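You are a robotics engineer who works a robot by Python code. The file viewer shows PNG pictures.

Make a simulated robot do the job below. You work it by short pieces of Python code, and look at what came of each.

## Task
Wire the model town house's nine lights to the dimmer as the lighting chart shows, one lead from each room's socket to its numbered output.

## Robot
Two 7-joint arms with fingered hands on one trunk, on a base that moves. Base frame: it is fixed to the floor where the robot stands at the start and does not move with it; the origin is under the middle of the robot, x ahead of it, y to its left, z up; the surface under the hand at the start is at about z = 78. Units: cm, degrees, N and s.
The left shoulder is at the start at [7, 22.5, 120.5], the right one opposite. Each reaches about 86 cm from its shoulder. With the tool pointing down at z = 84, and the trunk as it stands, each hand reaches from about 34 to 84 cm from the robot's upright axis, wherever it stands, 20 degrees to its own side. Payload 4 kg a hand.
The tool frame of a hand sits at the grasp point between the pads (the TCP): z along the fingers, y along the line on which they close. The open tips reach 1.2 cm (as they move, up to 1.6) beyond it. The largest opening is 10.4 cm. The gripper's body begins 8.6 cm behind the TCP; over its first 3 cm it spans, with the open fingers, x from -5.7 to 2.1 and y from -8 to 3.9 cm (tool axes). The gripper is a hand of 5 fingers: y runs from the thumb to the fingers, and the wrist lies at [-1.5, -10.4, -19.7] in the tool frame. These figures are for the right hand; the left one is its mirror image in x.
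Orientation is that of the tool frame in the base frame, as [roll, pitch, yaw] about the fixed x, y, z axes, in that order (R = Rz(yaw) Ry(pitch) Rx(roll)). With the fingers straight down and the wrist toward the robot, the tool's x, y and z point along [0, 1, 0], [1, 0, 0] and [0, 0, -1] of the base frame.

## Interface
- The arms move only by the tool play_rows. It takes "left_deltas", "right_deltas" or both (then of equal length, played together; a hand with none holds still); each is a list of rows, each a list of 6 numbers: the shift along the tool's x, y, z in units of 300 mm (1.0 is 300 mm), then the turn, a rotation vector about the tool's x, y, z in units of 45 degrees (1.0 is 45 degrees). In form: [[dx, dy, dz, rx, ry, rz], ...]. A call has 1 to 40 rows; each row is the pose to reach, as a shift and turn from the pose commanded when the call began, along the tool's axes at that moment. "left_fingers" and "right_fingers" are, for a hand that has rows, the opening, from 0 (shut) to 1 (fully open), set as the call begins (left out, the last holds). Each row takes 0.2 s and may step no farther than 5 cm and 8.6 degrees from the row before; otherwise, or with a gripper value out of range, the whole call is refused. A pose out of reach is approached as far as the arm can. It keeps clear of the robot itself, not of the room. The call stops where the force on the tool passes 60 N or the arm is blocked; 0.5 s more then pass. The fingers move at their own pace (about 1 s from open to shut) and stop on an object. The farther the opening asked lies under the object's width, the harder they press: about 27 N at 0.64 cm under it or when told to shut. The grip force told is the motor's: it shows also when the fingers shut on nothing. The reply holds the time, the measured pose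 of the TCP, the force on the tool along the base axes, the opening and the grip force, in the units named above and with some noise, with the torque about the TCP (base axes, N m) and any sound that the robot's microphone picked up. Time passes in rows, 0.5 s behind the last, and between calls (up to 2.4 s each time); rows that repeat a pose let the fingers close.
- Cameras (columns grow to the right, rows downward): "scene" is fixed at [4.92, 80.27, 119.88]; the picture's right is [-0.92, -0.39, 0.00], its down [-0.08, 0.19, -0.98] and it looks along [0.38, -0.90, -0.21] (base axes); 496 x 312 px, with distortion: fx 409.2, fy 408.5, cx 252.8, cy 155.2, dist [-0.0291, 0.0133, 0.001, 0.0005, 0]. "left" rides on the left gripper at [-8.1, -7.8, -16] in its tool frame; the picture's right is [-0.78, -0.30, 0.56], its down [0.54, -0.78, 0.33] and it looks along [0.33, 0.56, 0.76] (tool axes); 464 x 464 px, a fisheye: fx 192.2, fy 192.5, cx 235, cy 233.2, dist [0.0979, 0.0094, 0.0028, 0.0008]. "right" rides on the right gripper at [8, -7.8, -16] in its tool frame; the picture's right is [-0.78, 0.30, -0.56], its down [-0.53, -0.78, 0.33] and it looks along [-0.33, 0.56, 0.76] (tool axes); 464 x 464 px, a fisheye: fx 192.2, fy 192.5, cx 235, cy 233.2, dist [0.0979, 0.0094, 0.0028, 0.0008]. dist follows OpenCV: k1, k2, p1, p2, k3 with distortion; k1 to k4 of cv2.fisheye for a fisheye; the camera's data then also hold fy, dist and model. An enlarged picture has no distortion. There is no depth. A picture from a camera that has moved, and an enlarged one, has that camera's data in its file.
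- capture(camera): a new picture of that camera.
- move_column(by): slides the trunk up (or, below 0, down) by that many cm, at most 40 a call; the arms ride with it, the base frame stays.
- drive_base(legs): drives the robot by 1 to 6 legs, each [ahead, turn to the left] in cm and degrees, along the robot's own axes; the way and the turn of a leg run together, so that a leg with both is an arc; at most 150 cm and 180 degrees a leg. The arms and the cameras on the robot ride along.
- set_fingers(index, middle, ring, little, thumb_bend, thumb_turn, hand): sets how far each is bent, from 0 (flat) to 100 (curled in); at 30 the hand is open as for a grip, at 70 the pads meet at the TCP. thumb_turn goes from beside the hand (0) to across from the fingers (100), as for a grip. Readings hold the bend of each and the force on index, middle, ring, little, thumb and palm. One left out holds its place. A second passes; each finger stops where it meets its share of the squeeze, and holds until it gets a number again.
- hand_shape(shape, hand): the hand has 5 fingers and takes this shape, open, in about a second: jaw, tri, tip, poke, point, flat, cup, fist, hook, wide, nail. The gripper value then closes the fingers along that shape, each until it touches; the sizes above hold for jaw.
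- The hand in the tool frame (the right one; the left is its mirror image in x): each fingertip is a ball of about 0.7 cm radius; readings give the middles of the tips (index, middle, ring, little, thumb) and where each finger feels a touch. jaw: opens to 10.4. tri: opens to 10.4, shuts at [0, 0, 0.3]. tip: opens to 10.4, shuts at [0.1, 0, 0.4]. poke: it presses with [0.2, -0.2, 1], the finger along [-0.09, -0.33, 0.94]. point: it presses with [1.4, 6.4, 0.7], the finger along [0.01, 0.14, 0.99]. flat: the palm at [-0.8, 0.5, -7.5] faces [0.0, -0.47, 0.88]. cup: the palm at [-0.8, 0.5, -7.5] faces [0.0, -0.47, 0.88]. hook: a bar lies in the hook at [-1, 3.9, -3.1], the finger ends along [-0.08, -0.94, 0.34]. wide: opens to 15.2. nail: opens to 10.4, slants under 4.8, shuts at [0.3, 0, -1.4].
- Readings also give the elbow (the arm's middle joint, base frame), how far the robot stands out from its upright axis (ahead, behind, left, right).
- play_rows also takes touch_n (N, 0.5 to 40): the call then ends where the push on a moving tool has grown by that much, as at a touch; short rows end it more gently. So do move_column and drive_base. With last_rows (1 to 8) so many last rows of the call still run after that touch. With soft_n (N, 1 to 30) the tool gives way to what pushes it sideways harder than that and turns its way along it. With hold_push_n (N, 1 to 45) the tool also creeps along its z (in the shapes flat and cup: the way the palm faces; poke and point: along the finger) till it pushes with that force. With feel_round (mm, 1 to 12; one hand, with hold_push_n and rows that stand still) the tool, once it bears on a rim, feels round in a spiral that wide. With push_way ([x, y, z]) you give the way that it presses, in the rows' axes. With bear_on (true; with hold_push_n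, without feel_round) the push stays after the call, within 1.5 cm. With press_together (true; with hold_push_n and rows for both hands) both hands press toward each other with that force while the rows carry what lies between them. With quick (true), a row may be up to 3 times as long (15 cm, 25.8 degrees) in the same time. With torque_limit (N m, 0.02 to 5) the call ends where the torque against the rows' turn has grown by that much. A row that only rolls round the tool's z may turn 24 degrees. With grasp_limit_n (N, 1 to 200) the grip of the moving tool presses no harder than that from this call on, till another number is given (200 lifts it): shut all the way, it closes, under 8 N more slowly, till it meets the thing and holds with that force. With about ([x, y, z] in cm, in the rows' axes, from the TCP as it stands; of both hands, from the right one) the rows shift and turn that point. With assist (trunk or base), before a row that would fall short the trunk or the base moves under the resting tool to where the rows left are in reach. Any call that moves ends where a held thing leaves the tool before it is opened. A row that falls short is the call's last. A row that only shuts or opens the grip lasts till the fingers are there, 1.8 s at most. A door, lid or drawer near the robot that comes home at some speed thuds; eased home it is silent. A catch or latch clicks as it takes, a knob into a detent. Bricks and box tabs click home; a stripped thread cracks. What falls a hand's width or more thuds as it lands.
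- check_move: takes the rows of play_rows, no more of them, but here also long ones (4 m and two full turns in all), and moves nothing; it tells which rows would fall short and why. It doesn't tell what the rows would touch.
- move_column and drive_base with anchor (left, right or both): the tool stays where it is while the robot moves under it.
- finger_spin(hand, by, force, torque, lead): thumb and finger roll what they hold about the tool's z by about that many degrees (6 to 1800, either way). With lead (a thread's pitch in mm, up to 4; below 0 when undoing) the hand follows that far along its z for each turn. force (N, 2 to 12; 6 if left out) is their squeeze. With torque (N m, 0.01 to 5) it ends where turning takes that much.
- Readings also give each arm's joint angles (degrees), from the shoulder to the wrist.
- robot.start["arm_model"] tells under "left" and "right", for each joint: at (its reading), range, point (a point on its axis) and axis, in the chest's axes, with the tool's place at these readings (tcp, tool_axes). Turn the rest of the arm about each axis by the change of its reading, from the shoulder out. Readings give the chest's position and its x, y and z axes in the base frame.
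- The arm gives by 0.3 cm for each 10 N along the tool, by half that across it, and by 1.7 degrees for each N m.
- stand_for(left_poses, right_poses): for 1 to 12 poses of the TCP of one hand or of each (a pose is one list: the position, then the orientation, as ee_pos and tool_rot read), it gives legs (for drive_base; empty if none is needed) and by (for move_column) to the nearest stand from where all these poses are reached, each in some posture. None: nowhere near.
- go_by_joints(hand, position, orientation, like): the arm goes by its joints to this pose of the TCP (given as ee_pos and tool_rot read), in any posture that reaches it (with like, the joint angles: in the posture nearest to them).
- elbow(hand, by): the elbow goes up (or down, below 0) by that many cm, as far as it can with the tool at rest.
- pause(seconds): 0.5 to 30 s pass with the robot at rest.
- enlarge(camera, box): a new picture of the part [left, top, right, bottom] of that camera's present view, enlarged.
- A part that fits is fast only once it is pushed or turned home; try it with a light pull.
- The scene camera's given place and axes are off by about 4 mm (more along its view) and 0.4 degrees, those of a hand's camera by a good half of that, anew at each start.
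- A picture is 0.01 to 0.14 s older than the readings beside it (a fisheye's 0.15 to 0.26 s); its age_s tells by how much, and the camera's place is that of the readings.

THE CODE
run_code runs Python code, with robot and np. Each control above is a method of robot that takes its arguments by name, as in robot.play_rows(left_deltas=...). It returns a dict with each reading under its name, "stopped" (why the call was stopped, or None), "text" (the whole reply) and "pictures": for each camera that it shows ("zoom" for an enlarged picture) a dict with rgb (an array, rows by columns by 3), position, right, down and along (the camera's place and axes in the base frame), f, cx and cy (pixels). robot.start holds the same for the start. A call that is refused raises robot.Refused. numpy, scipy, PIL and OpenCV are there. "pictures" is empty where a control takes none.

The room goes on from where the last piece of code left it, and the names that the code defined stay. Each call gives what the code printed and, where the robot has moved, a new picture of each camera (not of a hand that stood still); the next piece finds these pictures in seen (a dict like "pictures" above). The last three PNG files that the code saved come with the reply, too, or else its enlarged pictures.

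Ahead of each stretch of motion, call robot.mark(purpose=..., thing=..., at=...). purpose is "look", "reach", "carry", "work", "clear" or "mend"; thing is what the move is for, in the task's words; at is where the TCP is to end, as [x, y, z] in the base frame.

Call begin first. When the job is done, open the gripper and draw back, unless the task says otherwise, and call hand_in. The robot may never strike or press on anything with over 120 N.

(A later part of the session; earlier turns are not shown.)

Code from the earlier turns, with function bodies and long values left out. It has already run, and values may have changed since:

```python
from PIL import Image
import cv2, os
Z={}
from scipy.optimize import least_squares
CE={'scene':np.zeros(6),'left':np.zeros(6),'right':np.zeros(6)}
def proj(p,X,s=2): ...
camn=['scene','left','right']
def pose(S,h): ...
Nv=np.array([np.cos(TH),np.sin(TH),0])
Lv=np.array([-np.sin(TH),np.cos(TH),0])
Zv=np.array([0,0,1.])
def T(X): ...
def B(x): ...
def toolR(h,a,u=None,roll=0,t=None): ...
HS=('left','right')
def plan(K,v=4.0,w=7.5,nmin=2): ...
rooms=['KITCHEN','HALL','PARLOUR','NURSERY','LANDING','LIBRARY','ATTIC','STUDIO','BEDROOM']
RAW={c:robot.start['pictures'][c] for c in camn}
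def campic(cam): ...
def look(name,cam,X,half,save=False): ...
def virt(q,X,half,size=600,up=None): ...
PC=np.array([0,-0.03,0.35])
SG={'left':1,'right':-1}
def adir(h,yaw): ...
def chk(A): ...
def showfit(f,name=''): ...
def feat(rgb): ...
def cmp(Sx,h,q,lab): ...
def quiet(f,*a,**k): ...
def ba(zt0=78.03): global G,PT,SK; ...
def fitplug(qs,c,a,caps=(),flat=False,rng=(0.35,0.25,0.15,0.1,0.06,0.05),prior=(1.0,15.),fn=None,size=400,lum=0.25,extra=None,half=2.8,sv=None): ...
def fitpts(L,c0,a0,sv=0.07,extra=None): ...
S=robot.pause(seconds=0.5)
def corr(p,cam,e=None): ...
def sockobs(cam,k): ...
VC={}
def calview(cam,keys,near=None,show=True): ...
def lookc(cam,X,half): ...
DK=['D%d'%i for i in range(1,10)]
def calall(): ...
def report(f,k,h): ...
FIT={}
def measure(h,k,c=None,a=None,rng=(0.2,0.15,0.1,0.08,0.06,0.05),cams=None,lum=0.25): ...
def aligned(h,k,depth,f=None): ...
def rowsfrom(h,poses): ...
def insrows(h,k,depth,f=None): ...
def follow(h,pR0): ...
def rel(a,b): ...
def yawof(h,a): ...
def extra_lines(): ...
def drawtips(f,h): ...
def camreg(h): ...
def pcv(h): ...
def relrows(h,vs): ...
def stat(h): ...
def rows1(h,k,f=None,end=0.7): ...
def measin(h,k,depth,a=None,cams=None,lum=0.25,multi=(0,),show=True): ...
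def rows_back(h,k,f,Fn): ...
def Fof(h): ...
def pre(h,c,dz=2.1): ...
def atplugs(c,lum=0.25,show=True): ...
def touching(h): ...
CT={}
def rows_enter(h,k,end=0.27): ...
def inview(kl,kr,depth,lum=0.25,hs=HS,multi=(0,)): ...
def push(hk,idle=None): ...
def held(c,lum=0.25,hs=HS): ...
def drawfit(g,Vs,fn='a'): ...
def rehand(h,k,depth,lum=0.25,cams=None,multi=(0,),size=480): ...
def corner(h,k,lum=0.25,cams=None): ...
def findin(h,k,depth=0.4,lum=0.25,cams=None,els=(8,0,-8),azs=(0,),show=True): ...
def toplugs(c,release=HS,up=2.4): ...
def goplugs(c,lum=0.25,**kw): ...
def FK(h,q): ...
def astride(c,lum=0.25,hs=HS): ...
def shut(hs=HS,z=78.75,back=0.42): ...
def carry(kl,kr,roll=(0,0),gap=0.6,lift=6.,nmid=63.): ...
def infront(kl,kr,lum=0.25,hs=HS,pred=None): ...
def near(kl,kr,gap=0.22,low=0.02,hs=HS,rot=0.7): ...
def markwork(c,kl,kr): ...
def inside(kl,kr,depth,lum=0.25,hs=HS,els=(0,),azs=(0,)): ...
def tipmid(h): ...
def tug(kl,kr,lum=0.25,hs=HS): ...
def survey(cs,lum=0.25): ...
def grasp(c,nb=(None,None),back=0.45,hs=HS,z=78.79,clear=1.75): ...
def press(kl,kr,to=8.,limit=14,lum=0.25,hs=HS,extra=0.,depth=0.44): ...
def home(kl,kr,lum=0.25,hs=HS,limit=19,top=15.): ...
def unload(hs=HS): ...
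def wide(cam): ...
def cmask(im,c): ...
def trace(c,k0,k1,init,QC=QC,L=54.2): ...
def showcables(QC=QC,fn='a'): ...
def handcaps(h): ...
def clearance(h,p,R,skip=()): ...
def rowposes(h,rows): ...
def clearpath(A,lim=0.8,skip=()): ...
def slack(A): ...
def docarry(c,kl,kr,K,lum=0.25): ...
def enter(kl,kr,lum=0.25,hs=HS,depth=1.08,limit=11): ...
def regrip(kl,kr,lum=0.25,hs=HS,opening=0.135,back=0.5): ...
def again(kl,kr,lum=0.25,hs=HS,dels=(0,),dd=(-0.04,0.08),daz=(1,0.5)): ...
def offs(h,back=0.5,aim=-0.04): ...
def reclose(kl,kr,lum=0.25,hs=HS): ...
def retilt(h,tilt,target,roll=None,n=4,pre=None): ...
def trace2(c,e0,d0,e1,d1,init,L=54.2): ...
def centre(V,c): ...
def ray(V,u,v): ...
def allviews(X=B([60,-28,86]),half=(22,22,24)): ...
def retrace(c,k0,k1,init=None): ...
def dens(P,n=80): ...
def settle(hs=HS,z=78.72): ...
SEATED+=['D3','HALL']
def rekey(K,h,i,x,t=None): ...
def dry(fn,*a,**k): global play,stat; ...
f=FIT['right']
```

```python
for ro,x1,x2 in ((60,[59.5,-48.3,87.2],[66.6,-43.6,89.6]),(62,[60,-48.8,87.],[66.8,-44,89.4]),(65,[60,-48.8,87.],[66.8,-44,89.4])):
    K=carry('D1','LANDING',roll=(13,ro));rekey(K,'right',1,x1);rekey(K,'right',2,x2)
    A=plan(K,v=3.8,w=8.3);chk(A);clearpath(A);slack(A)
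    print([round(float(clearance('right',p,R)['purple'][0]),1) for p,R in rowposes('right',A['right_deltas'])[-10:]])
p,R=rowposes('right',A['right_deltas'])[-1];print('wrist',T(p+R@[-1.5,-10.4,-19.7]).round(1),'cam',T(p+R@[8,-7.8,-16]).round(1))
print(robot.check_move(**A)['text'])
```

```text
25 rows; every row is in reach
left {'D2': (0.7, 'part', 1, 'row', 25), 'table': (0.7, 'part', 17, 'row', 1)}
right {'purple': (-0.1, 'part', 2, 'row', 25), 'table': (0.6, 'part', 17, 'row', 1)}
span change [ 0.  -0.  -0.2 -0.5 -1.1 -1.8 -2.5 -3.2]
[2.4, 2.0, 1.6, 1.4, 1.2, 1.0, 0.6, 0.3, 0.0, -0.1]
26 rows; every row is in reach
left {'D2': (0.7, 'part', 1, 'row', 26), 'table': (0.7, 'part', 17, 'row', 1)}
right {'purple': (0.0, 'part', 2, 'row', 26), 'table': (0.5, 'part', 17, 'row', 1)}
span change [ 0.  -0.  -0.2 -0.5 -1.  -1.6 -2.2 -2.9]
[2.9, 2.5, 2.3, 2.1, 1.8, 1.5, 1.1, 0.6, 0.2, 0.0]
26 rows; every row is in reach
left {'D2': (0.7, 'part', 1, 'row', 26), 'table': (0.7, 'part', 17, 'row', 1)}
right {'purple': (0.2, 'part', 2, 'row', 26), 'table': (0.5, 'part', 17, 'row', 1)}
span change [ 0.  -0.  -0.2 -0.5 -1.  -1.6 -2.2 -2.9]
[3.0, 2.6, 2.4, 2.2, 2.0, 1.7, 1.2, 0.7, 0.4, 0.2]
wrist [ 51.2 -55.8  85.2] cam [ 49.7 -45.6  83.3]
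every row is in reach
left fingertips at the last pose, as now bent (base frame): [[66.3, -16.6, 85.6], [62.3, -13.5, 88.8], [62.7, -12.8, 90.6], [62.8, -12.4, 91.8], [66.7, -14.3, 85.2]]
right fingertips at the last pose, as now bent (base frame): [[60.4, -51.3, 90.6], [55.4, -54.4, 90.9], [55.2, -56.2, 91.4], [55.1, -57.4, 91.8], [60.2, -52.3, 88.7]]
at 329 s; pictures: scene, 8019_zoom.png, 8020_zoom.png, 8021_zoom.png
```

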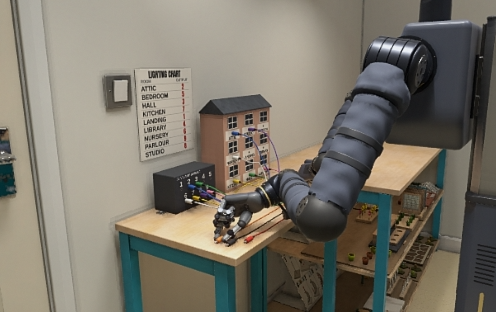

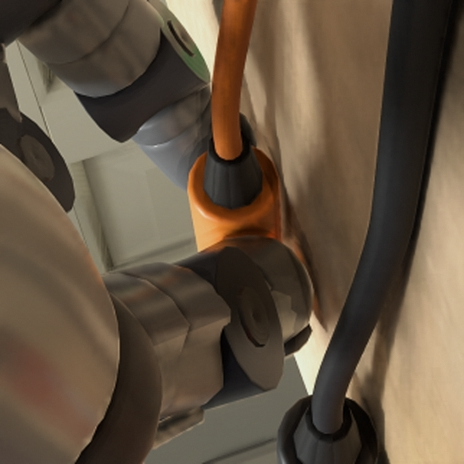

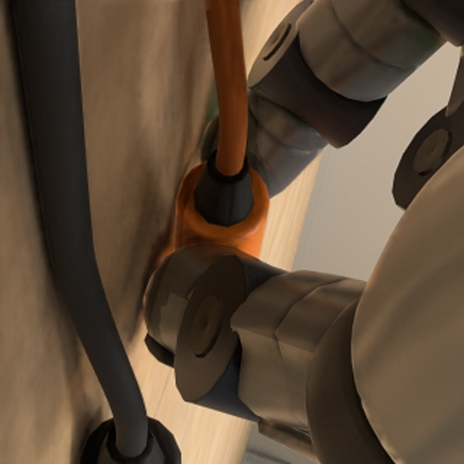

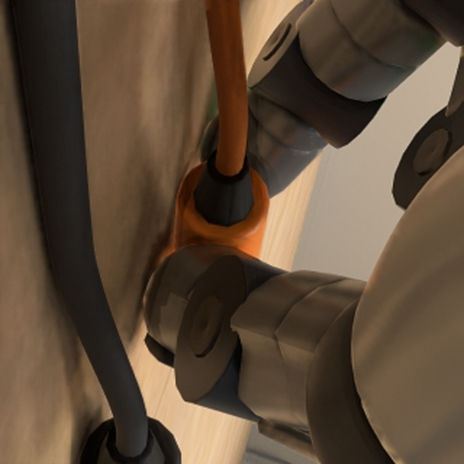

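```python
print([k for k in S.keys()])
print(T(np.array(S['right_elbow'])),T(np.array(S['left_elbow'])))
M=robot.start['arm_model']['right'];print(M if len(str(M))<2500 else str(M)[:2500])
```

```text
['stopped', 'text', 't', 'left_ee_pos', 'left_tool_rot', 'left_wrist_force', 'left_mean force', 'left_torque', 'left_gripper_width', 'left_gripper_force', 'left_shape', 'left_bend', 'left_finger forces', 'left_fingertips', 'left_touch', 'left_joint angles', 'left_elbow', 'right_ee_pos', 'right_tool_rot', 'right_wrist_force', 'right_mean force', 'right_torque', 'right_gripper_width', 'right_gripper_force', 'right_shape', 'right_bend', 'right_finger forces', 'right_fingertips', 'right_touch', 'right_joint angles', 'right_elbow', "left joints allow a turn about the tool's z of", "right joints allow a turn about the tool's z of", 'trunk travel left (down, up)', 'robot x, y, heading', 'stands out', 'chest position', 'chest axes', 'pictures']
[ 38.08 -60.5  107.71] [19.43 13.62 92.64]
{'at': [29.54, 131.02, -39.61, 132.61, 100.13, -30.09, 23.88], 'range': [[-66.0, 170.0], [-23.0, 147.0], [-147.0, 147.0], [2.0, 144.0], [-164.0, 164.0], [-115.0, 115.0], [-172.0, 172.0]], 'point': [[6.98, -15.48, 0.01], [6.98, -22.48, 0.01], [3.78, -29.94, 5.67], [-1.88, -48.21, 18.78], [7.67, -47.87, 15.45], [26.37, -43.6, 6.71], [29.68, -43.6, 2.31]], 'axis': [[0.0, -1.0, 0.0002], [-0.87, -0.0001, -0.4931], [-0.3236, -0.7544, 0.5711], [0.268, 0.5058, 0.82], [0.8869, 0.2028, -0.415], [0.3232, -0.9144, 0.2438], [0.602, -0.0001, -0.7985]], 'slides': [False, False, False, False, False, False, False], 'tcp': [36.82, -42.1, -13.02], 'tool_axes': [[0.0001, 1.0, -0.0001], [1.0, -0.0001, 0.0002], [0.0002, -0.0001, -1.0]]}
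at 329 s; pictures: none, as the robot has not moved
```

```python
K=carry('D1','LANDING',roll=(13,60));rekey(K,'right',1,[60,-48.6,87.]);rekey(K,'right',2,[66.7,-43.8,89.5])
A=plan(K,v=3.8,w=8.3)
A2={}
for h in HS:
    P=rowposes(h,A[h+'_deltas']);p,R=P[-1];A2[h+'_deltas']=rowsfrom(h,P+[(p+Nv*x,R) for x in(1,2,3,4.5)])
chk(A2)
```

```text
29 rows; every row is in reach
at 329 s; pictures: scene, 8026_zoom.png, 8027_zoom.png, 8028_zoom.png
```

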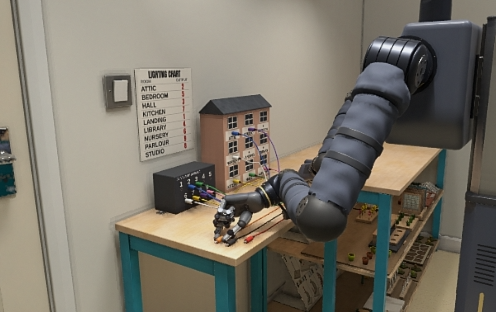

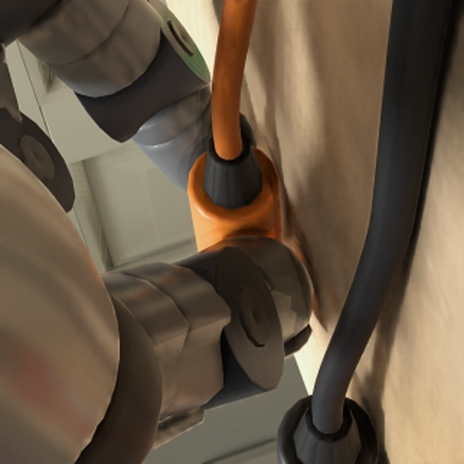

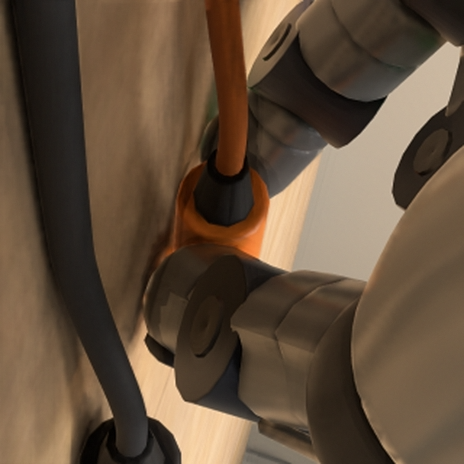

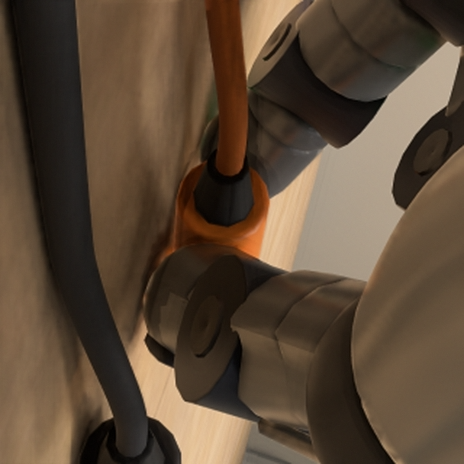

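```python
docarry('orange','D1','LANDING',K);print(T(np.array(S['right_elbow'])))
```

```text
25 rows; every row is in reach
span change [ 0.  -0.  -0.2 -0.5 -1.1 -1.7 -2.4 -3.1]
None pc [68.28 -4.22 85.32] F [-0.16  0.38 -0.4 ] [3.9, 3.9] [[-0.09, 0.6, 0.5], [-0.09, -0.52, 0.37]] [[-0.1, 1.03, 0.34], [-0.04, -1.07, 0.31]] []
[34.8, 55.9, -58.5, 88.5, -23.2, 12.9, 20.7]
None pc [ 67.94 -41.3   89.72] F [ 0.13 -0.79  0.1 ] [3.4, 3.4] [[0.09, 0.53, 0.48], [0.1, -0.61, 0.38]] [[0.12, 1.09, 0.39], [0.03, -1.2, 0.26]] []
[70.0, 37.3, -123.6, 73.5, -97.5, -66.2, 154.5]
left D1 tip->socket [0.56, -0.08, 0.11] az -1.4 el 0.4 ahead 0.72 up -0.27 side 0.25 [42, 10, 0] sh [ 0.   -0.04  0.    0.03  0.    0.  ] [0.025, 0.025, 0.035]
right LANDING tip->socket [0.97, 0.12, -0.0] az 0.6 el 4.1 ahead 0.38 up -0.25 side 0.06 [44, 48] sh [ 0.   -0.01  0.    0.01] [0.025, 0.025]
[ 34.34 -68.16 109.59]
at 335 s; pictures: scene, right, left, a.png
```

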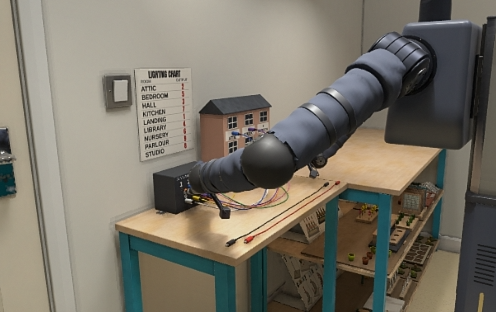

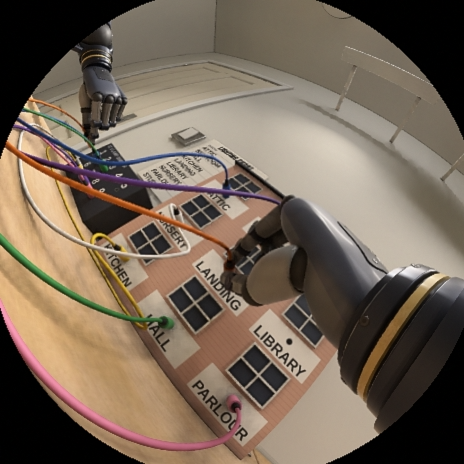

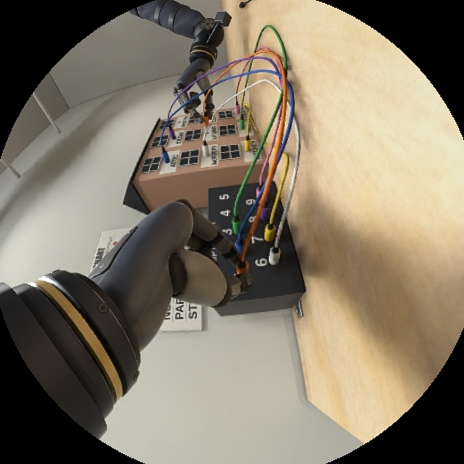

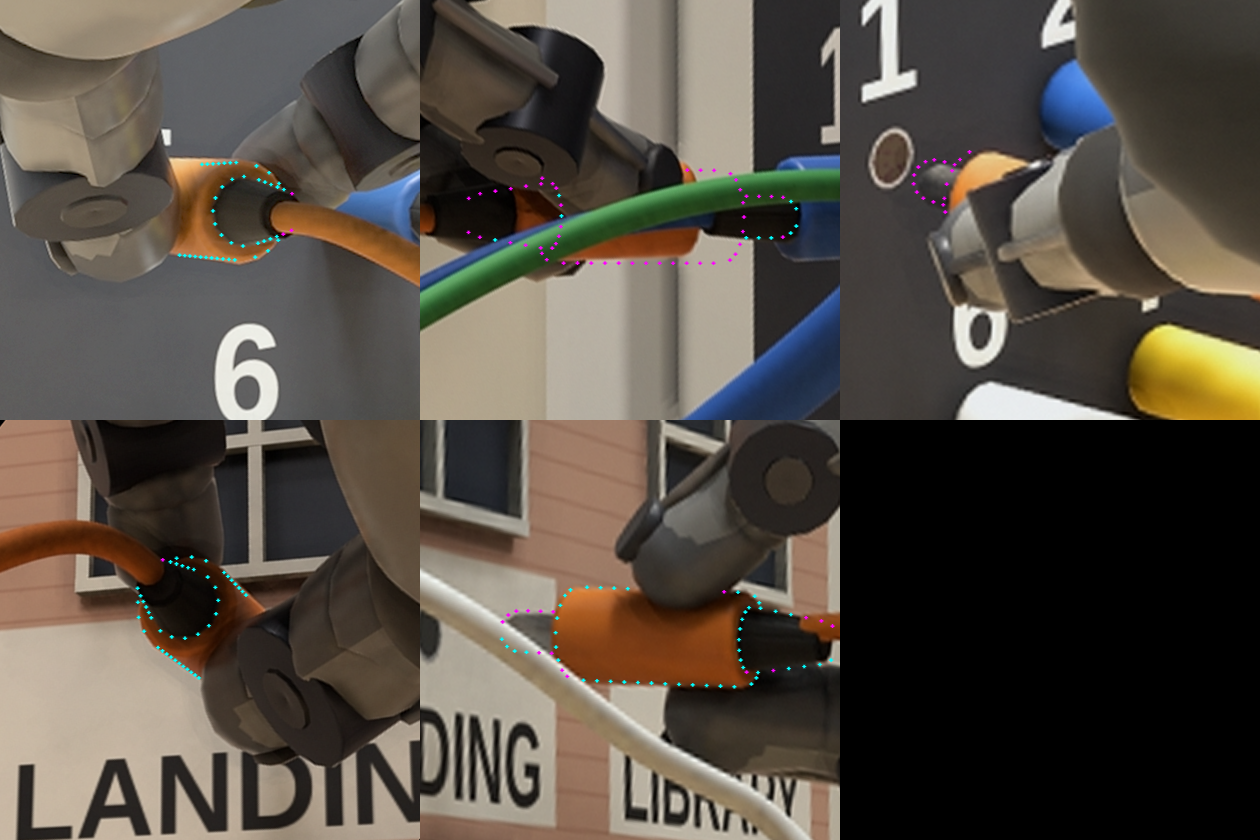

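```python
h='left';R=pose(S,h)[1];a=R@CT[h][1];u=np.cross(R[:,1],a)*SG[h]
CT[h]=(R.T@(0.25*a-0.2*u+0.05*R[:,1]),CT[h][1])
infront('D1','LANDING')
```

```text
left D1 tip->socket [1.09, -0.13, 0.02] az -4.3 el 1.5 ahead 0.19 up -0.19 side 0.11 [47, 28, 1] sh [-0.   -0.01 -0.    0.01  0.   -0.  ] [0.025, 0.025, 0.035]
right LANDING tip->socket [0.97, 0.12, 0.0] az 0.4 el 4.0 ahead 0.38 up -0.25 side 0.07 [44, 49] sh [ 0.   -0.01  0.    0.01] [0.025, 0.025]
at 335 s; pictures: a.png
```

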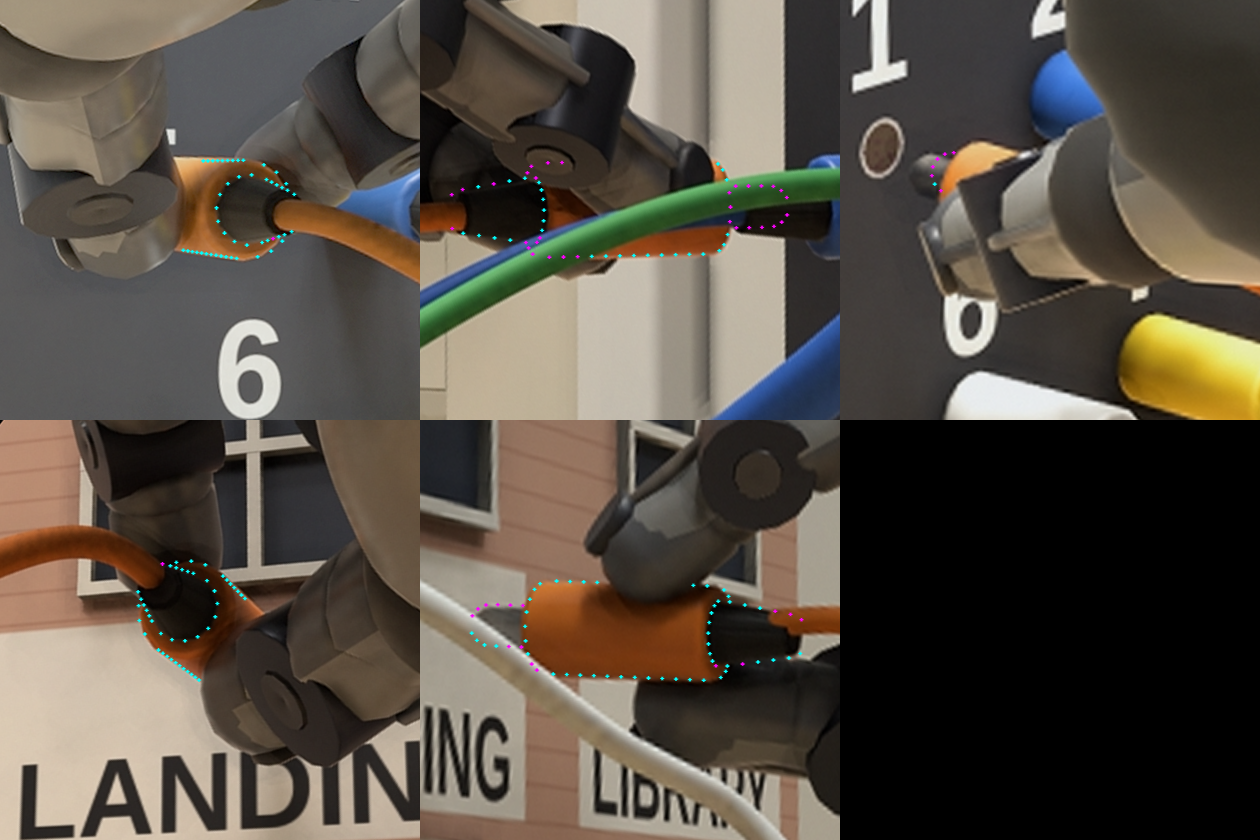

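```python
markwork('orange','D1','LANDING');near('D1','LANDING');infront('D1','LANDING')
```

```text
None pc [68.92 -4.47 85.38] F [-0.36 -0.26 -0.4 ] [3.9, 3.9] [[-0.13, 0.52, 0.54], [-0.13, -0.54, 0.38]] [[-0.1, 1.03, 0.34], [-0.04, -1.07, 0.31]] []
None pc [ 68.8  -41.16  89.86] F [-0.13  0.18 -1.  ] [3.3, 3.4] [[0.1, 0.57, 0.55], [0.1, -0.54, 0.43]] [[0.08, 1.11, 0.49], [0.03, -1.2, 0.26]] []
left D1 tip->socket [0.38, 0.06, 0.04] az -2.5 el 0.2 ahead 0.02 up -0.21 side 0.05 [48, 18, 6] sh [-0.   -0.03 -0.01  0.03  0.07  0.06] [0.025, 0.025, 0.1]
right LANDING tip->socket [0.19, 0.01, 0.25] az -2.9 el -2.7 ahead 0.47 up -0.29 side 0.06 [41, 44] sh [-0.   -0.05 -0.01  0.05] [0.025, 0.025]
at 336 s; pictures: scene, right, left, a.png
```

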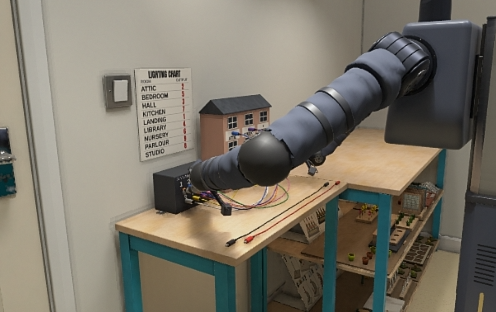

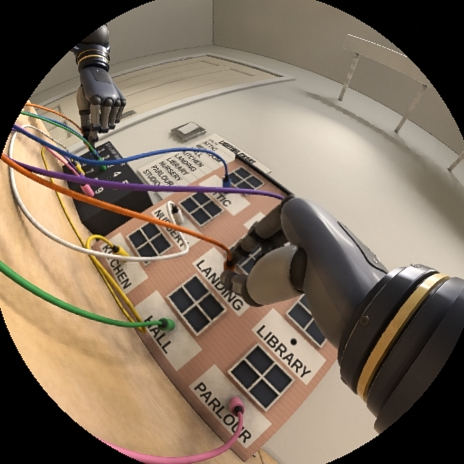

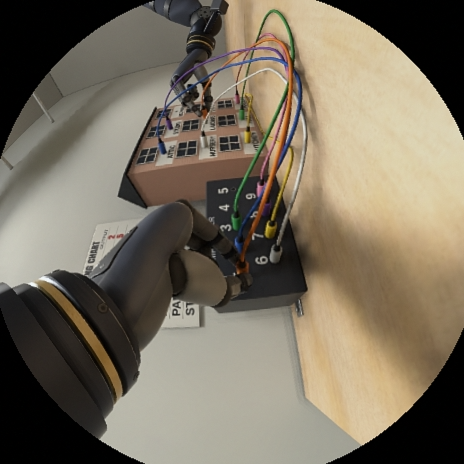

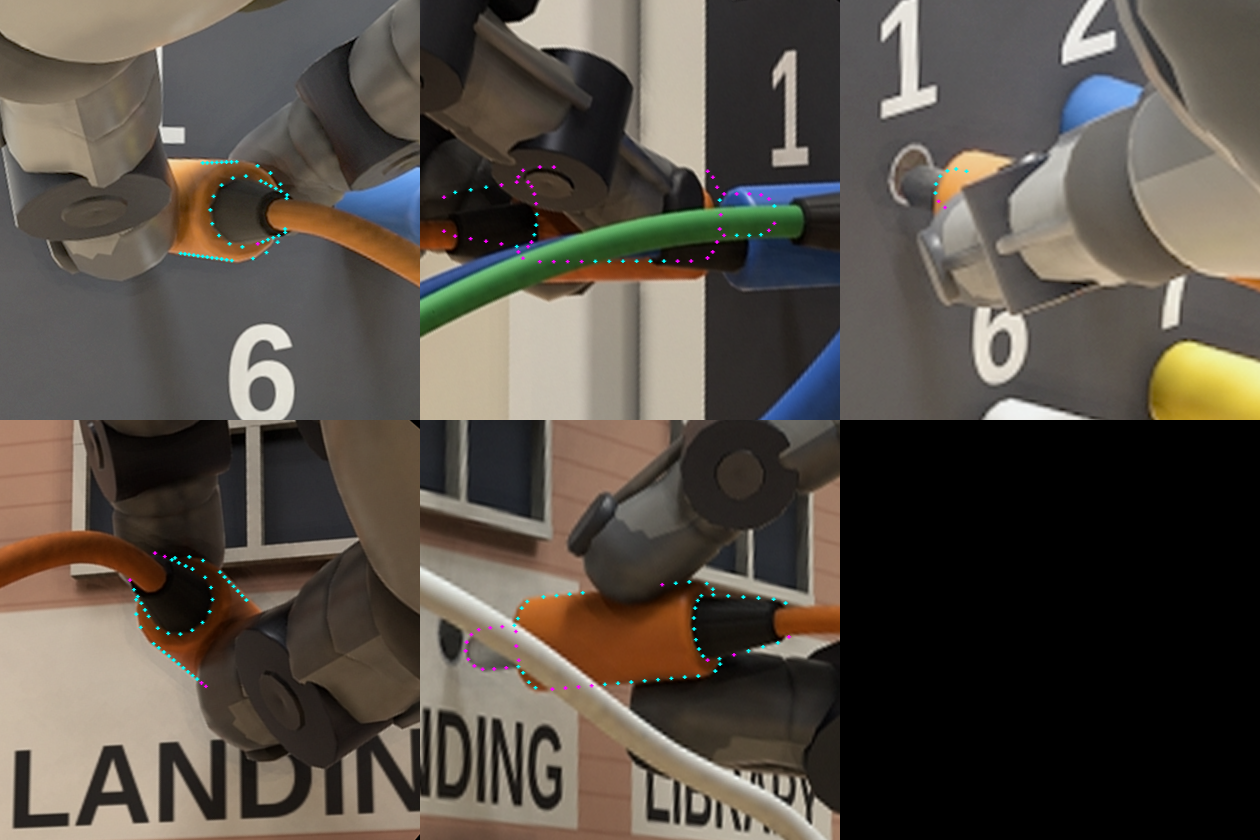

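```python
quiet(calall);ims=[]
for cam,k in (('scene','D1'),('right','D1'),('left','D1'),('left','LANDING'),('right','LANDING'),('scene','LANDING')):
    X=SK[k]-0.9*Nv;q=lookc(cam,X,3.2);V=virt(q,X,2.3,460);im=V['rgb'].copy()
    for kk in SK:
        th=np.linspace(0,2*np.pi,16,endpoint=False)
        for u in proj(V,SK[kk]+0.3*(np.outer(np.cos(th),Lv)+np.outer(np.sin(th),Zv)),1):cv2.circle(im,(int(round(u[0])),int(round(u[1]))),1,(0,255,0),-1)
    for u in proj(V,SK[k]-np.outer(np.arange(0,3.6,0.25),Nv),1):cv2.circle(im,(int(round(u[0])),int(round(u[1]))),1,(255,255,0),-1)
    ims.append(im)
Image.fromarray(np.vstack([np.hstack(ims[:3]),np.hstack(ims[3:])])).save('a.png');print({k:(np.round(v[0],3),v[1]) for k,v in VC.items()})
```

```text
{'scene': (array([0., 0., 0., 0., 0., 0.]), 0.1), 'left': (array([ 0.02, -0.04, -0.01,  0.05,  0.02,  0.01]), 0.025), 'right': (array([-0.1 , -0.1 ,  0.09,  0.1 , -0.09,  0.02]), 0.025)}
at 336 s; pictures: a.png
```

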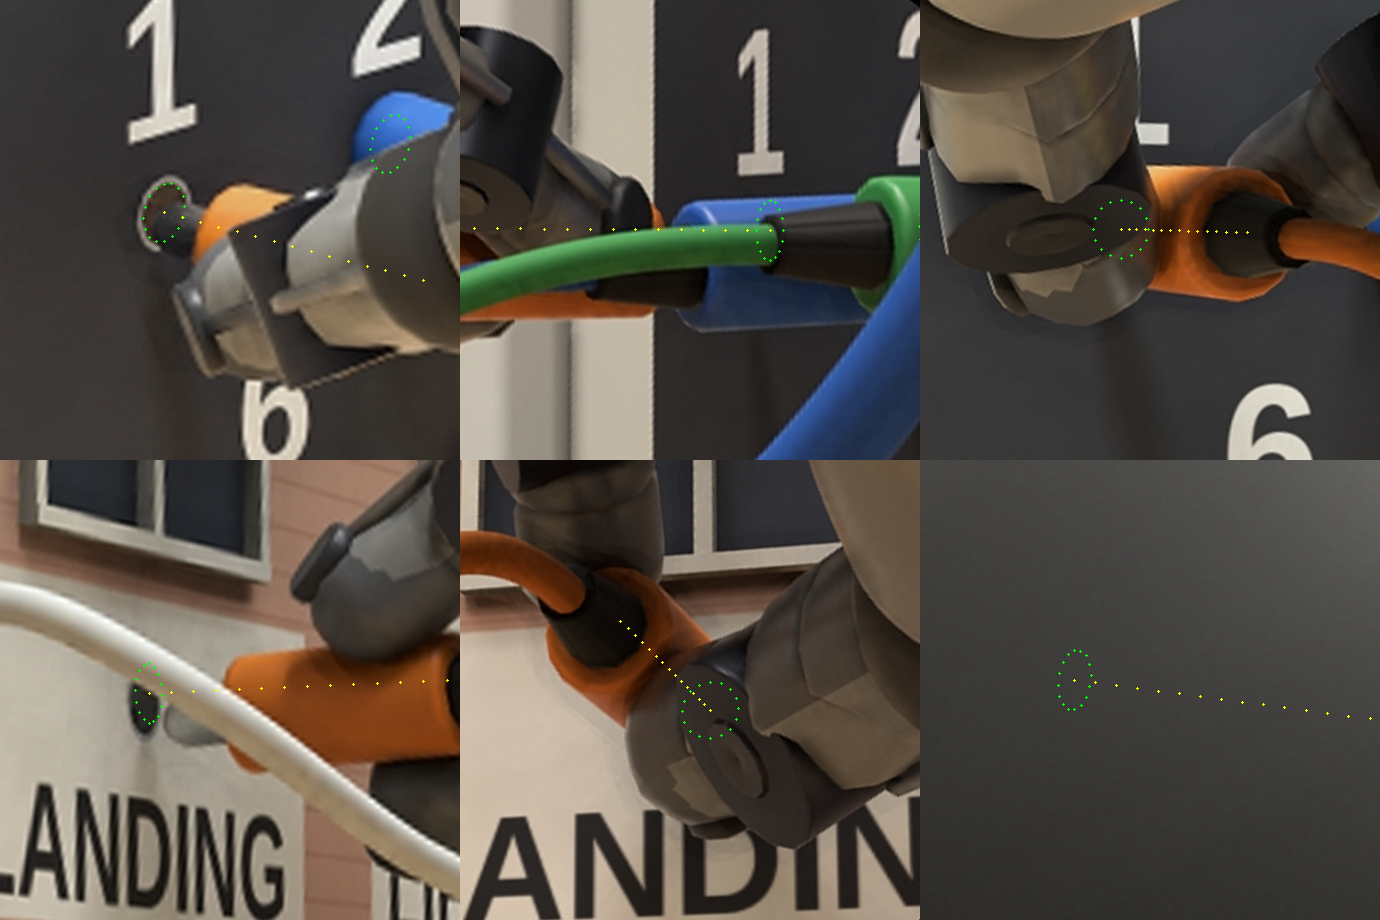

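```python
calall()
```

```text
scene no sockets
left D5(0.09,0.04) res 0.1
right LIBR(-0.24,-0.01) res 0.3
at 336 s; pictures: 8295_zoom.png, 8296_zoom.png, 8297_zoom.png
```

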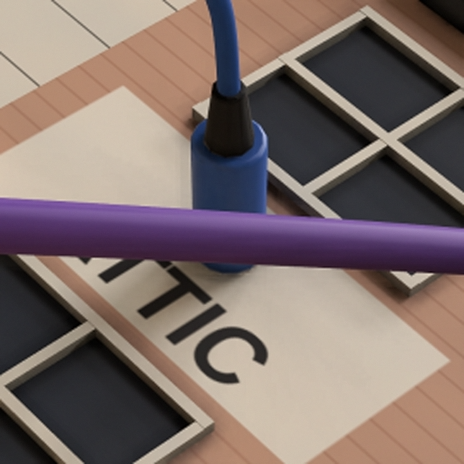

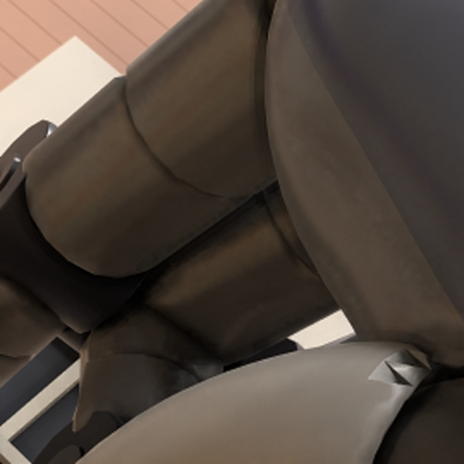

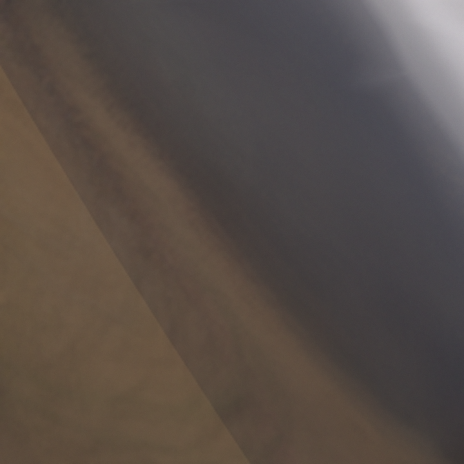

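```python
import os,glob
print(os.getcwd(),len(glob.glob('*.png')),sorted(glob.glob('*.png'))[:10])
print(list(Z.keys()));print({k:T(v).round(2).tolist() for k,v in SK.items()})
```

```text
/workdir/runs/start0 25 ['a.png', 'b.png', 'c.png', 'f1.png', 'f2.png', 'f3.png', 'hand.png', 'l3_dim.png', 'l_dim.png', 'l_house.png']
['s_plugL', 's_plugR', 's_house', 'l_dim', 'l_house', 'l_plugL', 'r_dim', 'r_house', 'r_plugL', 's_dim', 'r_plugR', 'r_tab', 's_all', 'a', 'b', 'c', 'r2_dim', 'r2_house', 'r2_plugR', 'hand', 'l3_dim', 'r3_house', 'l3_p', 'r3_p', 'f1', 'f2', 'f3', 'v0', 'V0', 'v1', 'V1', 'v2', 'V2', 'v3', 'V3', 'k1', 'k2', 'k3', 'k4', 'k5', 'k6', 'k7', 'k8', 'k9', 'k10', 'k11', 'k12', 'k13', 'k14', 'k15', 'k16', 'j0', 'J0', 'j1', 'J1', 'j2', 'J2', 'j3', 'J3', 'j4', 'J4', 'j5', 'J5', 'p1', 'p2', 'k17', 'k18', 'k19', 'k20', 'k21', 'k22', 'k23', 'k24', 'k25', 'k26', 'k27', 'k28', 'k29', 'k30', 'k31', 'k32', 'k33', 'k34', 'k35', 'k36', 'k37', 'v4', 'V4', 'v5', 'V5', 'tmp']
{'D1': [71.45, -4.64, 85.22], 'D2': [71.45, -8.04, 85.22], 'D3': [71.45, -11.43, 85.22], 'D4': [71.45, -14.83, 85.22], 'D5': [71.45, -18.22, 85.22], 'D6': [71.45, -6.34, 81.22], 'D7': [71.45, -9.73, 81.22], 'D8': [71.45, -13.13, 81.22], 'D9': [71.45, -16.53, 81.22], 'KITCHEN': [71.46, -30.92, 81.43], 'HALL': [71.44, -40.91, 81.43], 'PARLOUR': [71.42, -50.9, 81.43], 'NURSERY': [71.46, -30.92, 89.82], 'LANDING': [71.44, -40.91, 89.82], 'LIBRARY': [71.42, -50.9, 89.82], 'ATTIC': [71.46, -30.92, 98.22], 'STUDIO': [71.44, -40.91, 98.22], 'BEDROOM': [71.42, -50.9, 98.22]}
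at 336 s; pictures: none, as the robot has not moved
```

```python
def facepic(q,l0,l1,z0,z1,ppc=40,n=71.45,e=None):
    P=corr(q,q['cam'],e);ll=l1-(np.arange(int((l1-l0)*ppc)))/ppc;zz=z1-(np.arange(int((z1-z0)*ppc)))/ppc
    Lg,Zg=np.meshgrid(ll,zz);X=B(np.stack([np.full_like(Lg,n),Lg,Zg],-1))
    m=proj(P,X,1).astype(np.float32);return cv2.remap(q['rgb'],m[...,0],m[...,1],cv2.INTER_CUBIC)
def marks(im,l1,z1,ppc):
    im=im.copy()
    for k in SK:
        x=T(SK[k]);cv2.circle(im,(int(round((l1-x[1])*ppc*16)),int(round((z1-x[2])*ppc*16))),int(0.4*ppc*16),(0,255,0),1,cv2.LINE_AA,4)
    return im
ims=[marks(facepic(Z[k],-22,-1,78,89.5,30),-1,89.5,30) for k in ('l_dim','l3_dim','r2_dim','s_dim')]
Image.fromarray(np.vstack([np.hstack(ims[:2]),np.hstack(ims[2:])])).save('a.png')
ims=[marks(facepic(Z[k],-57,-25,78,106,18),-25,106,18) for k in ('r_house','r2_house','r3_house')]
Image.fromarray(np.hstack(ims)).save('b.png')
print([Z[k]['rgb'].shape for k in ('l3_dim','r3_house')])
```

```text
Traceback (most recent call last):
  File "code243", line 10, in <module>
    ims=[marks(facepic(Z[k],-22,-1,78,89.5,30),-1,89.5,30) for k in ('l_dim','l3_dim','r2_dim','s_dim')]
               ~~~~~~~^^^^^^^^^^^^^^^^^^^^^^^^
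  File "code243", line 2, in facepic
    P=corr(q,q['cam'],e);ll=l1-(np.arange(int((l1-l0)*ppc)))/ppc;zz=z1-(np.arange(int((z1-z0)*ppc)))/ppc
             ~^^^^^^^
KeyError: 'cam'
at 336 s; pictures: none, as the robot has not moved
```

```python
for k in ('l_dim','l3_dim','r2_dim','s_dim','r_house','r2_house','r3_house','l_house','s_house','r_dim'):Z[k].setdefault('cam',{'l':'left','r':'right','s':'scene'}[k[0]])
ims=[marks(facepic(Z[k],-22,-1,78,89.5,30),-1,89.5,30) for k in ('l_dim','l3_dim','r2_dim','s_dim')]
Image.fromarray(np.vstack([np.hstack(ims[:2]),np.hstack(ims[2:])])).save('a.png')
ims=[marks(facepic(Z[k],-57,-25,78,106,18),-25,106,18) for k in ('r_house','r2_house','r3_house')]
Image.fromarray(np.hstack(ims)).save('b.png')
print([Z[k]['rgb'].shape for k in ('l3_dim','r3_house')])
```

```text
[(464, 464, 3), (464, 464, 3)]
at 336 s; pictures: a.png, b.png
```

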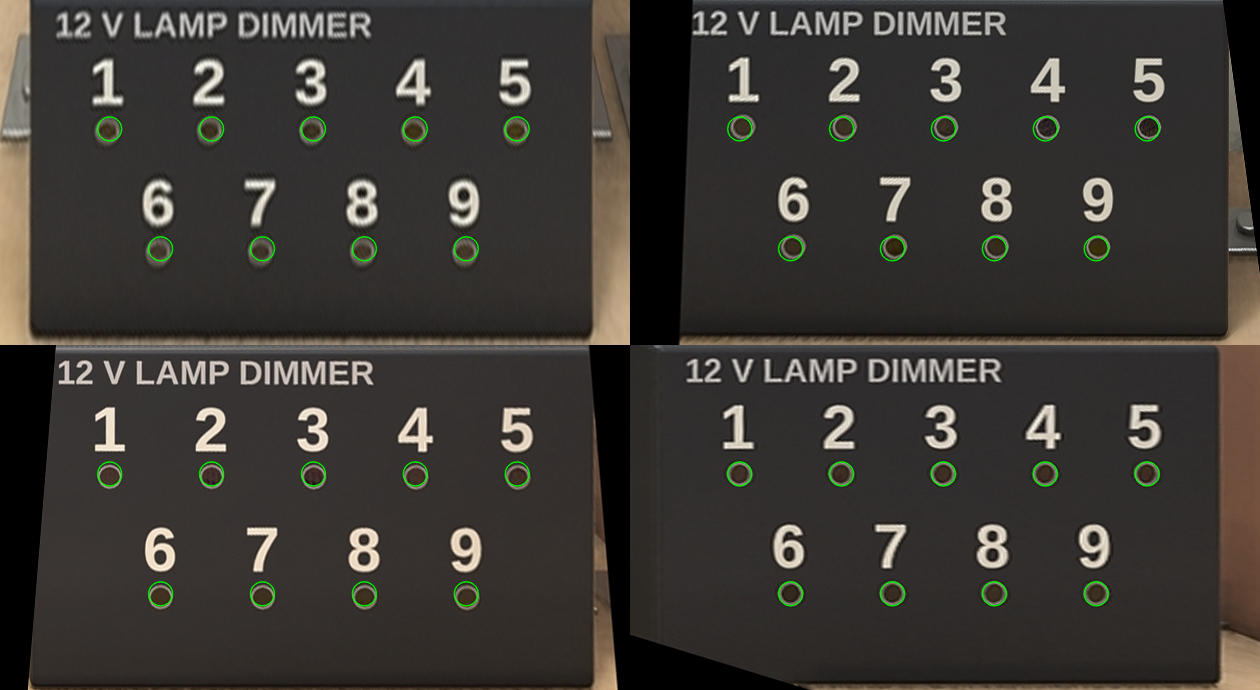

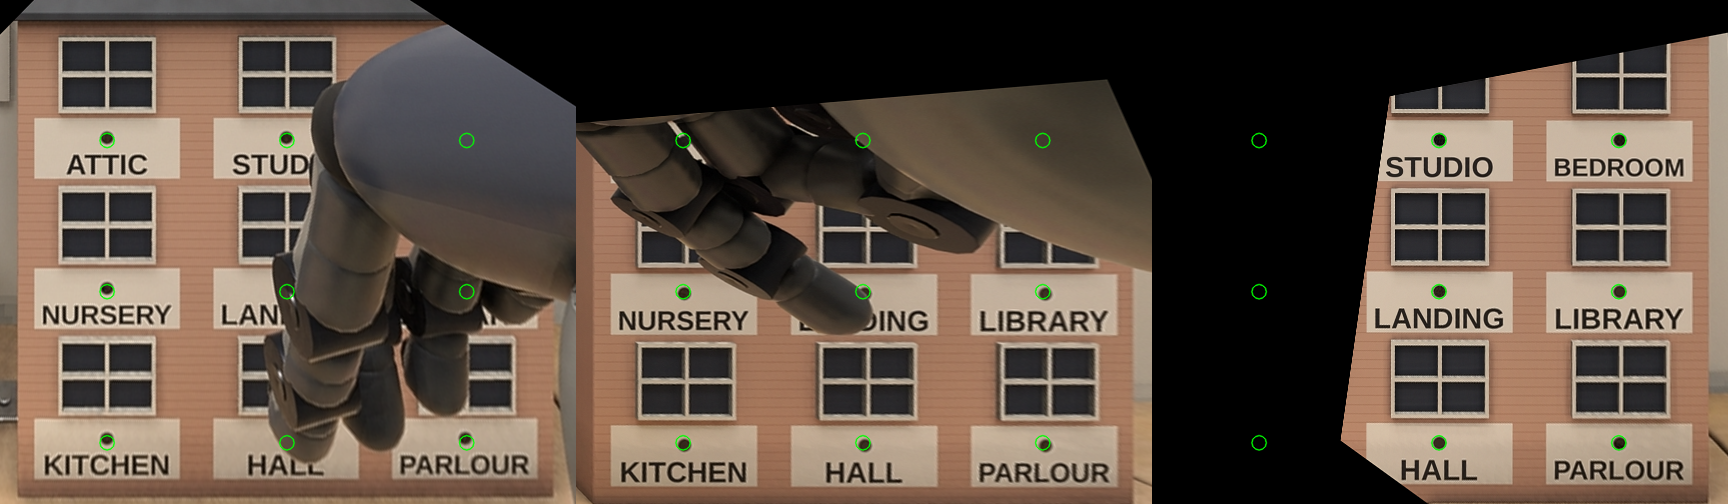

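```python
def gray(im):return cv2.cvtColor(im,cv2.COLOR_RGB2GRAY).astype(np.float32)
def subpk(M):
    _,mx,_,(x,y)=cv2.minMaxLoc(M)
    if x in(0,M.shape[1]-1) or y in(0,M.shape[0]-1):return None,mx
    dx=0.5*(M[y,x-1]-M[y,x+1])/(M[y,x-1]-2*mx+M[y,x+1]-1e-9);dy=0.5*(M[y-1,x]-M[y+1,x])/(M[y-1,x]-2*mx+M[y+1,x]-1e-9)
    return np.array([x+dx,y+dy]),mx
PP=30
def patch(q,x,wl,wz,e=None):return facepic(q,x[1]-wl-0.5/PP,x[1]+wl+0.5/PP-0.5/PP+1e-6,x[2]-wz-1/PP,x[2]+wz+1e-6,PP,n=x[0],e=e)
def patch(q,x,nl,nz,e=None):
    P=corr(q,q['cam'],e);Lg,Zg=np.meshgrid(x[1]-np.arange(-nl,nl+1)/PP,x[2]-np.arange(-nz,nz+1)/PP)
    m=proj(P,B(np.stack([np.full_like(Lg,x[0]),Lg,Zg],-1)),1).astype(np.float32);return cv2.remap(q['rgb'],m[...,0],m[...,1],cv2.INTER_CUBIC)
def regsock(q,keys):
    yy,xx=np.mgrid[-16:17,-16:17]/PP;rr=np.hypot(xx,yy);obs=[]
    for k in keys:
        x=T(SK[k]);tp=(np.exp(-((rr-0.35)/0.05)**2) if k[0]=='D' and len(k)==2 else 1/(1+np.exp(-(rr-0.3)/0.03))).astype(np.float32)
        pk,mx=subpk(cv2.matchTemplate(gray(patch(q,x,26,26)),tp,cv2.TM_CCOEFF_NORMED))
        if pk is not None and mx>0.6:
            d=-(pk-10)/PP;obs.append((SK[k],proj(corr(q,q['cam']),B(x+[0,d[0],d[1]]),1)))
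    sv=np.array([.15,.15,.15,.3,.3,.3]);e0=CE[q['cam']]+q.get('vc',0)
    def res(v):
        P=corr(q,q['cam'],e0+v);return np.concatenate([v/sv]+[(proj(P,X,1)-uv)/q['f']*np.linalg.norm(X-P['position'])/0.015 for X,uv in obs])
    s=least_squares(res,np.zeros(6),loss='soft_l1',f_scale=2);print(len(obs),'sockets res %.1f'%np.sqrt(np.mean(s.fun[6:]**2)));return e0+s.x
E={k:regsock(Z[k],DK) for k in('l3_dim','r2_dim','s_dim')}
E['r3_house']=regsock(Z['r3_house'],['STUDIO','BEDROOM','LANDING','LIBRARY','HALL','PARLOUR'])
E['r_house']=regsock(Z['r_house'],['ATTIC','STUDIO','NURSERY','KITCHEN','PARLOUR'])
for n in(71.45,71.5,71.55,71.6):
    out=[]
    for other in('l3_dim','s_dim'):
        ds=[]
        for k in DK:
            x=T(SK[k])+[0,0,1.55];x[0]=n
            pk,mx=subpk(cv2.matchTemplate(gray(patch(Z[other],x,34,38,E[other])),gray(patch(Z['r2_dim'],x,24,28,E['r2_dim'])),cv2.TM_CCOEFF_NORMED));ds.append((pk-10)/PP)
        out.append(np.mean(ds,0).round(3))
    print(n,out)
```

```text
9 sockets res 0.3
9 sockets res 0.1
9 sockets res 0.3
6 sockets res 0.2
5 sockets res 0.1
71.45 [array([ 0.02, -0.  ], dtype=float32), array([-0.03,  0.01], dtype=float32)]
71.5 [array([-0.01,  0.  ], dtype=float32), array([0.01, 0.  ], dtype=float32)]
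71.55 [array([-0.03,  0.  ], dtype=float32), array([ 0.06, -0.  ], dtype=float32)]
71.6 [array([-0.06,  0.01], dtype=float32), array([ 0.1 , -0.01], dtype=float32)]
at 336 s; pictures: none, as the robot has not moved
```

```python
FE=[]  # (group, centre T, template)
for k in DK:
    x=T(SK[k])+[0,0,1.55];x[0]=71.49;FE.append((k,x,gray(patch(Z['r2_dim'],x,22,27,E['r2_dim']))))
for l in(-4.2,-6.6,-9.0,-11.4):
    x=np.array([71.49,l,88.55]);FE.append(('top',x,gray(patch(Z['r2_dim'],x,33,18,E['r2_dim']))))
for k in rooms:
    src='r_house' if k in('ATTIC','NURSERY','KITCHEN') else 'r3_house'
    for dl in((1.1,-1.1) if k in('HALL','ATTIC') else(2.0,0,-2.0)):
        x=T(SK[k])+[0.01,dl,-1.42];FE.append((k,x,gray(patch(Z[src],x,33,21,E[src]))))
def featobs(cam):
    O=[];pic=corr(campic(cam),cam);H,W=RAW[cam]['rgb'].shape[:2];cache={}
    for g,x,tp in FE:
        X=B(x);d=X-pic['position']
        if d@pic['along']/np.linalg.norm(d)<0.3 or d@Nv/np.linalg.norm(d)<0.22:continue
        uv=proj(pic,X,1)
        if not(6<uv[0]<W-6 and 6<uv[1]<H-6):continue
        gk=g if g!='top' else ('top',x[1])
        if gk not in cache:
            Xc=B(x) if g in DK or g=='top' else SK[g]-1.4*Zv
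            try:cache[gk]=look('tmp',cam,Xc,2.2 if g in DK or g=='top' else 4.2)
            except Exception:cache[gk]=None
        q=cache[gk]
        if q is None:continue
        m=24;im=gray(patch(q,x,tp.shape[1]//2+m,tp.shape[0]//2+m,CE[cam]))
        pk,mx=subpk(cv2.matchTemplate(cv2.GaussianBlur(im,(0,0),0.8),cv2.GaussianBlur(tp,(0,0),1.0),cv2.TM_CCOEFF_NORMED))
        if pk is None or mx<0.88:continue
        dd=-(pk-m)/PP;O.append((g,X,q,proj(corr(q,cam,CE[cam]),B(x+[0,dd[0],dd[1]]),1),dd))
    return O
def calview(cam,keys,near=None,show=True):
    O=[(k,SK[k])+tuple(o) for k in keys if k not in SEATED for o in[sockobs(cam,k)] if o]+featobs(cam)
    if not O:VC[cam]=(np.zeros(6),0.1);print(cam,'no sockets');return
    sv=np.array([.1,.1,.1,.25,.25,.25])
    def res(v):
        r=[v/sv]
        for k,X,q,uv,_ in O:
            P=corr(q,cam,CE[cam]+v);d=X-P['position'];z=d@P['along'];dist=np.linalg.norm(d)
            r.append((proj(P,X,1)-uv)/q['f']*z*z/dist/(0.012+dist*0.0003))
        return np.concatenate(r)
    s=least_squares(res,np.zeros(6),loss='soft_l1',f_scale=2);VC[cam]=(s.x,0.025 if cam!='scene' else 0.035)
    if show:print(cam,' '.join('%s(%.2f,%.2f)'%(k[:4],*d) for k,_,_,_,d in O),'res %.1f'%np.sqrt(np.mean(s.fun[6:]**2)),s.x.round(2))
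def calall():
    for cam in camn:calview(cam,DK+rooms)
import time;t0=time.time();calall();print(time.time()-t0)
h='left';R=pose(S,h)[1];a=R@CT[h][1];u=np.cross(R[:,1],a)*SG[h]
CT[h]=(R.T@(0.18*a-0.2*u+0.08*R[:,1]),CT[h][1])
infront('D1','LANDING')
```

```text
scene BEDR(0.03,-0.04) D1(-0.01,-0.03) D2(0.01,-0.03) top(-0.00,-0.04) top(0.00,-0.04) ATTI(0.05,-0.07) STUD(0.05,-0.03) res 0.2 [-0.01  0.01 -0.02  0.02  0.01  0.02]
left D5(0.09,0.04) BEDR(0.42,-0.19) D3(0.04,0.05) D4(0.06,0.04) D5(0.08,0.03) D6(0.05,0.08) D7(0.07,0.07) D9(0.09,0.06) KITC(0.27,-0.01) KITC(0.29,-0.01) NURS(0.19,-0.05) NURS(0.21,-0.06) NURS(0.23,-0.06) LAND(0.34,-0.08) LAND(0.36,-0.08) LAND(0.38,-0.10) ATTI(0.15,-0.09) ATTI(0.17,-0.10) STUD(0.27,-0.13) STUD(0.29,-0.14) STUD(0.32,-0.15) BEDR(0.44,-0.19) BEDR(0.47,-0.20) res 0.3 [ 0.08  0.05 -0.03  0.22 -0.07 -0.25]
right D4(-0.05,-0.21) LIBR(-0.24,-0.01) D1(-0.01,-0.25) D2(-0.03,-0.22) D4(-0.05,-0.19) D7(-0.02,-0.24) D9(-0.05,-0.21) top(-0.02,-0.25) top(-0.03,-0.23) top(-0.04,-0.22) KITC(-0.16,-0.18) HALL(-0.23,-0.12) PARL(-0.29,-0.09) LAND(-0.19,-0.09) LIBR(-0.23,-0.04) LIBR(-0.25,-0.03) LIBR(-0.26,-0.02) ATTI(-0.14,-0.12) res 0.3 [-0.18 -0.07  0.18  0.18  0.3   0.13]
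77.64934182167053
left D1 tip->socket [0.27, -0.34, -0.02] az 4.0 el 1.3 ahead 0.12 up -0.13 side -0.04 [38, 28, 6] sh [-0.    0.01 -0.01 -0.    0.   -0.01] [0.025, 0.025, 0.035]
right LANDING tip->socket [0.24, 0.05, 0.16] az -3.0 el -2.6 ahead 0.35 up -0.25 side 0.05 [41, 45] sh [ 0.   -0.01  0.    0.01] [0.025, 0.025]
at 336 s; pictures: a.png
```

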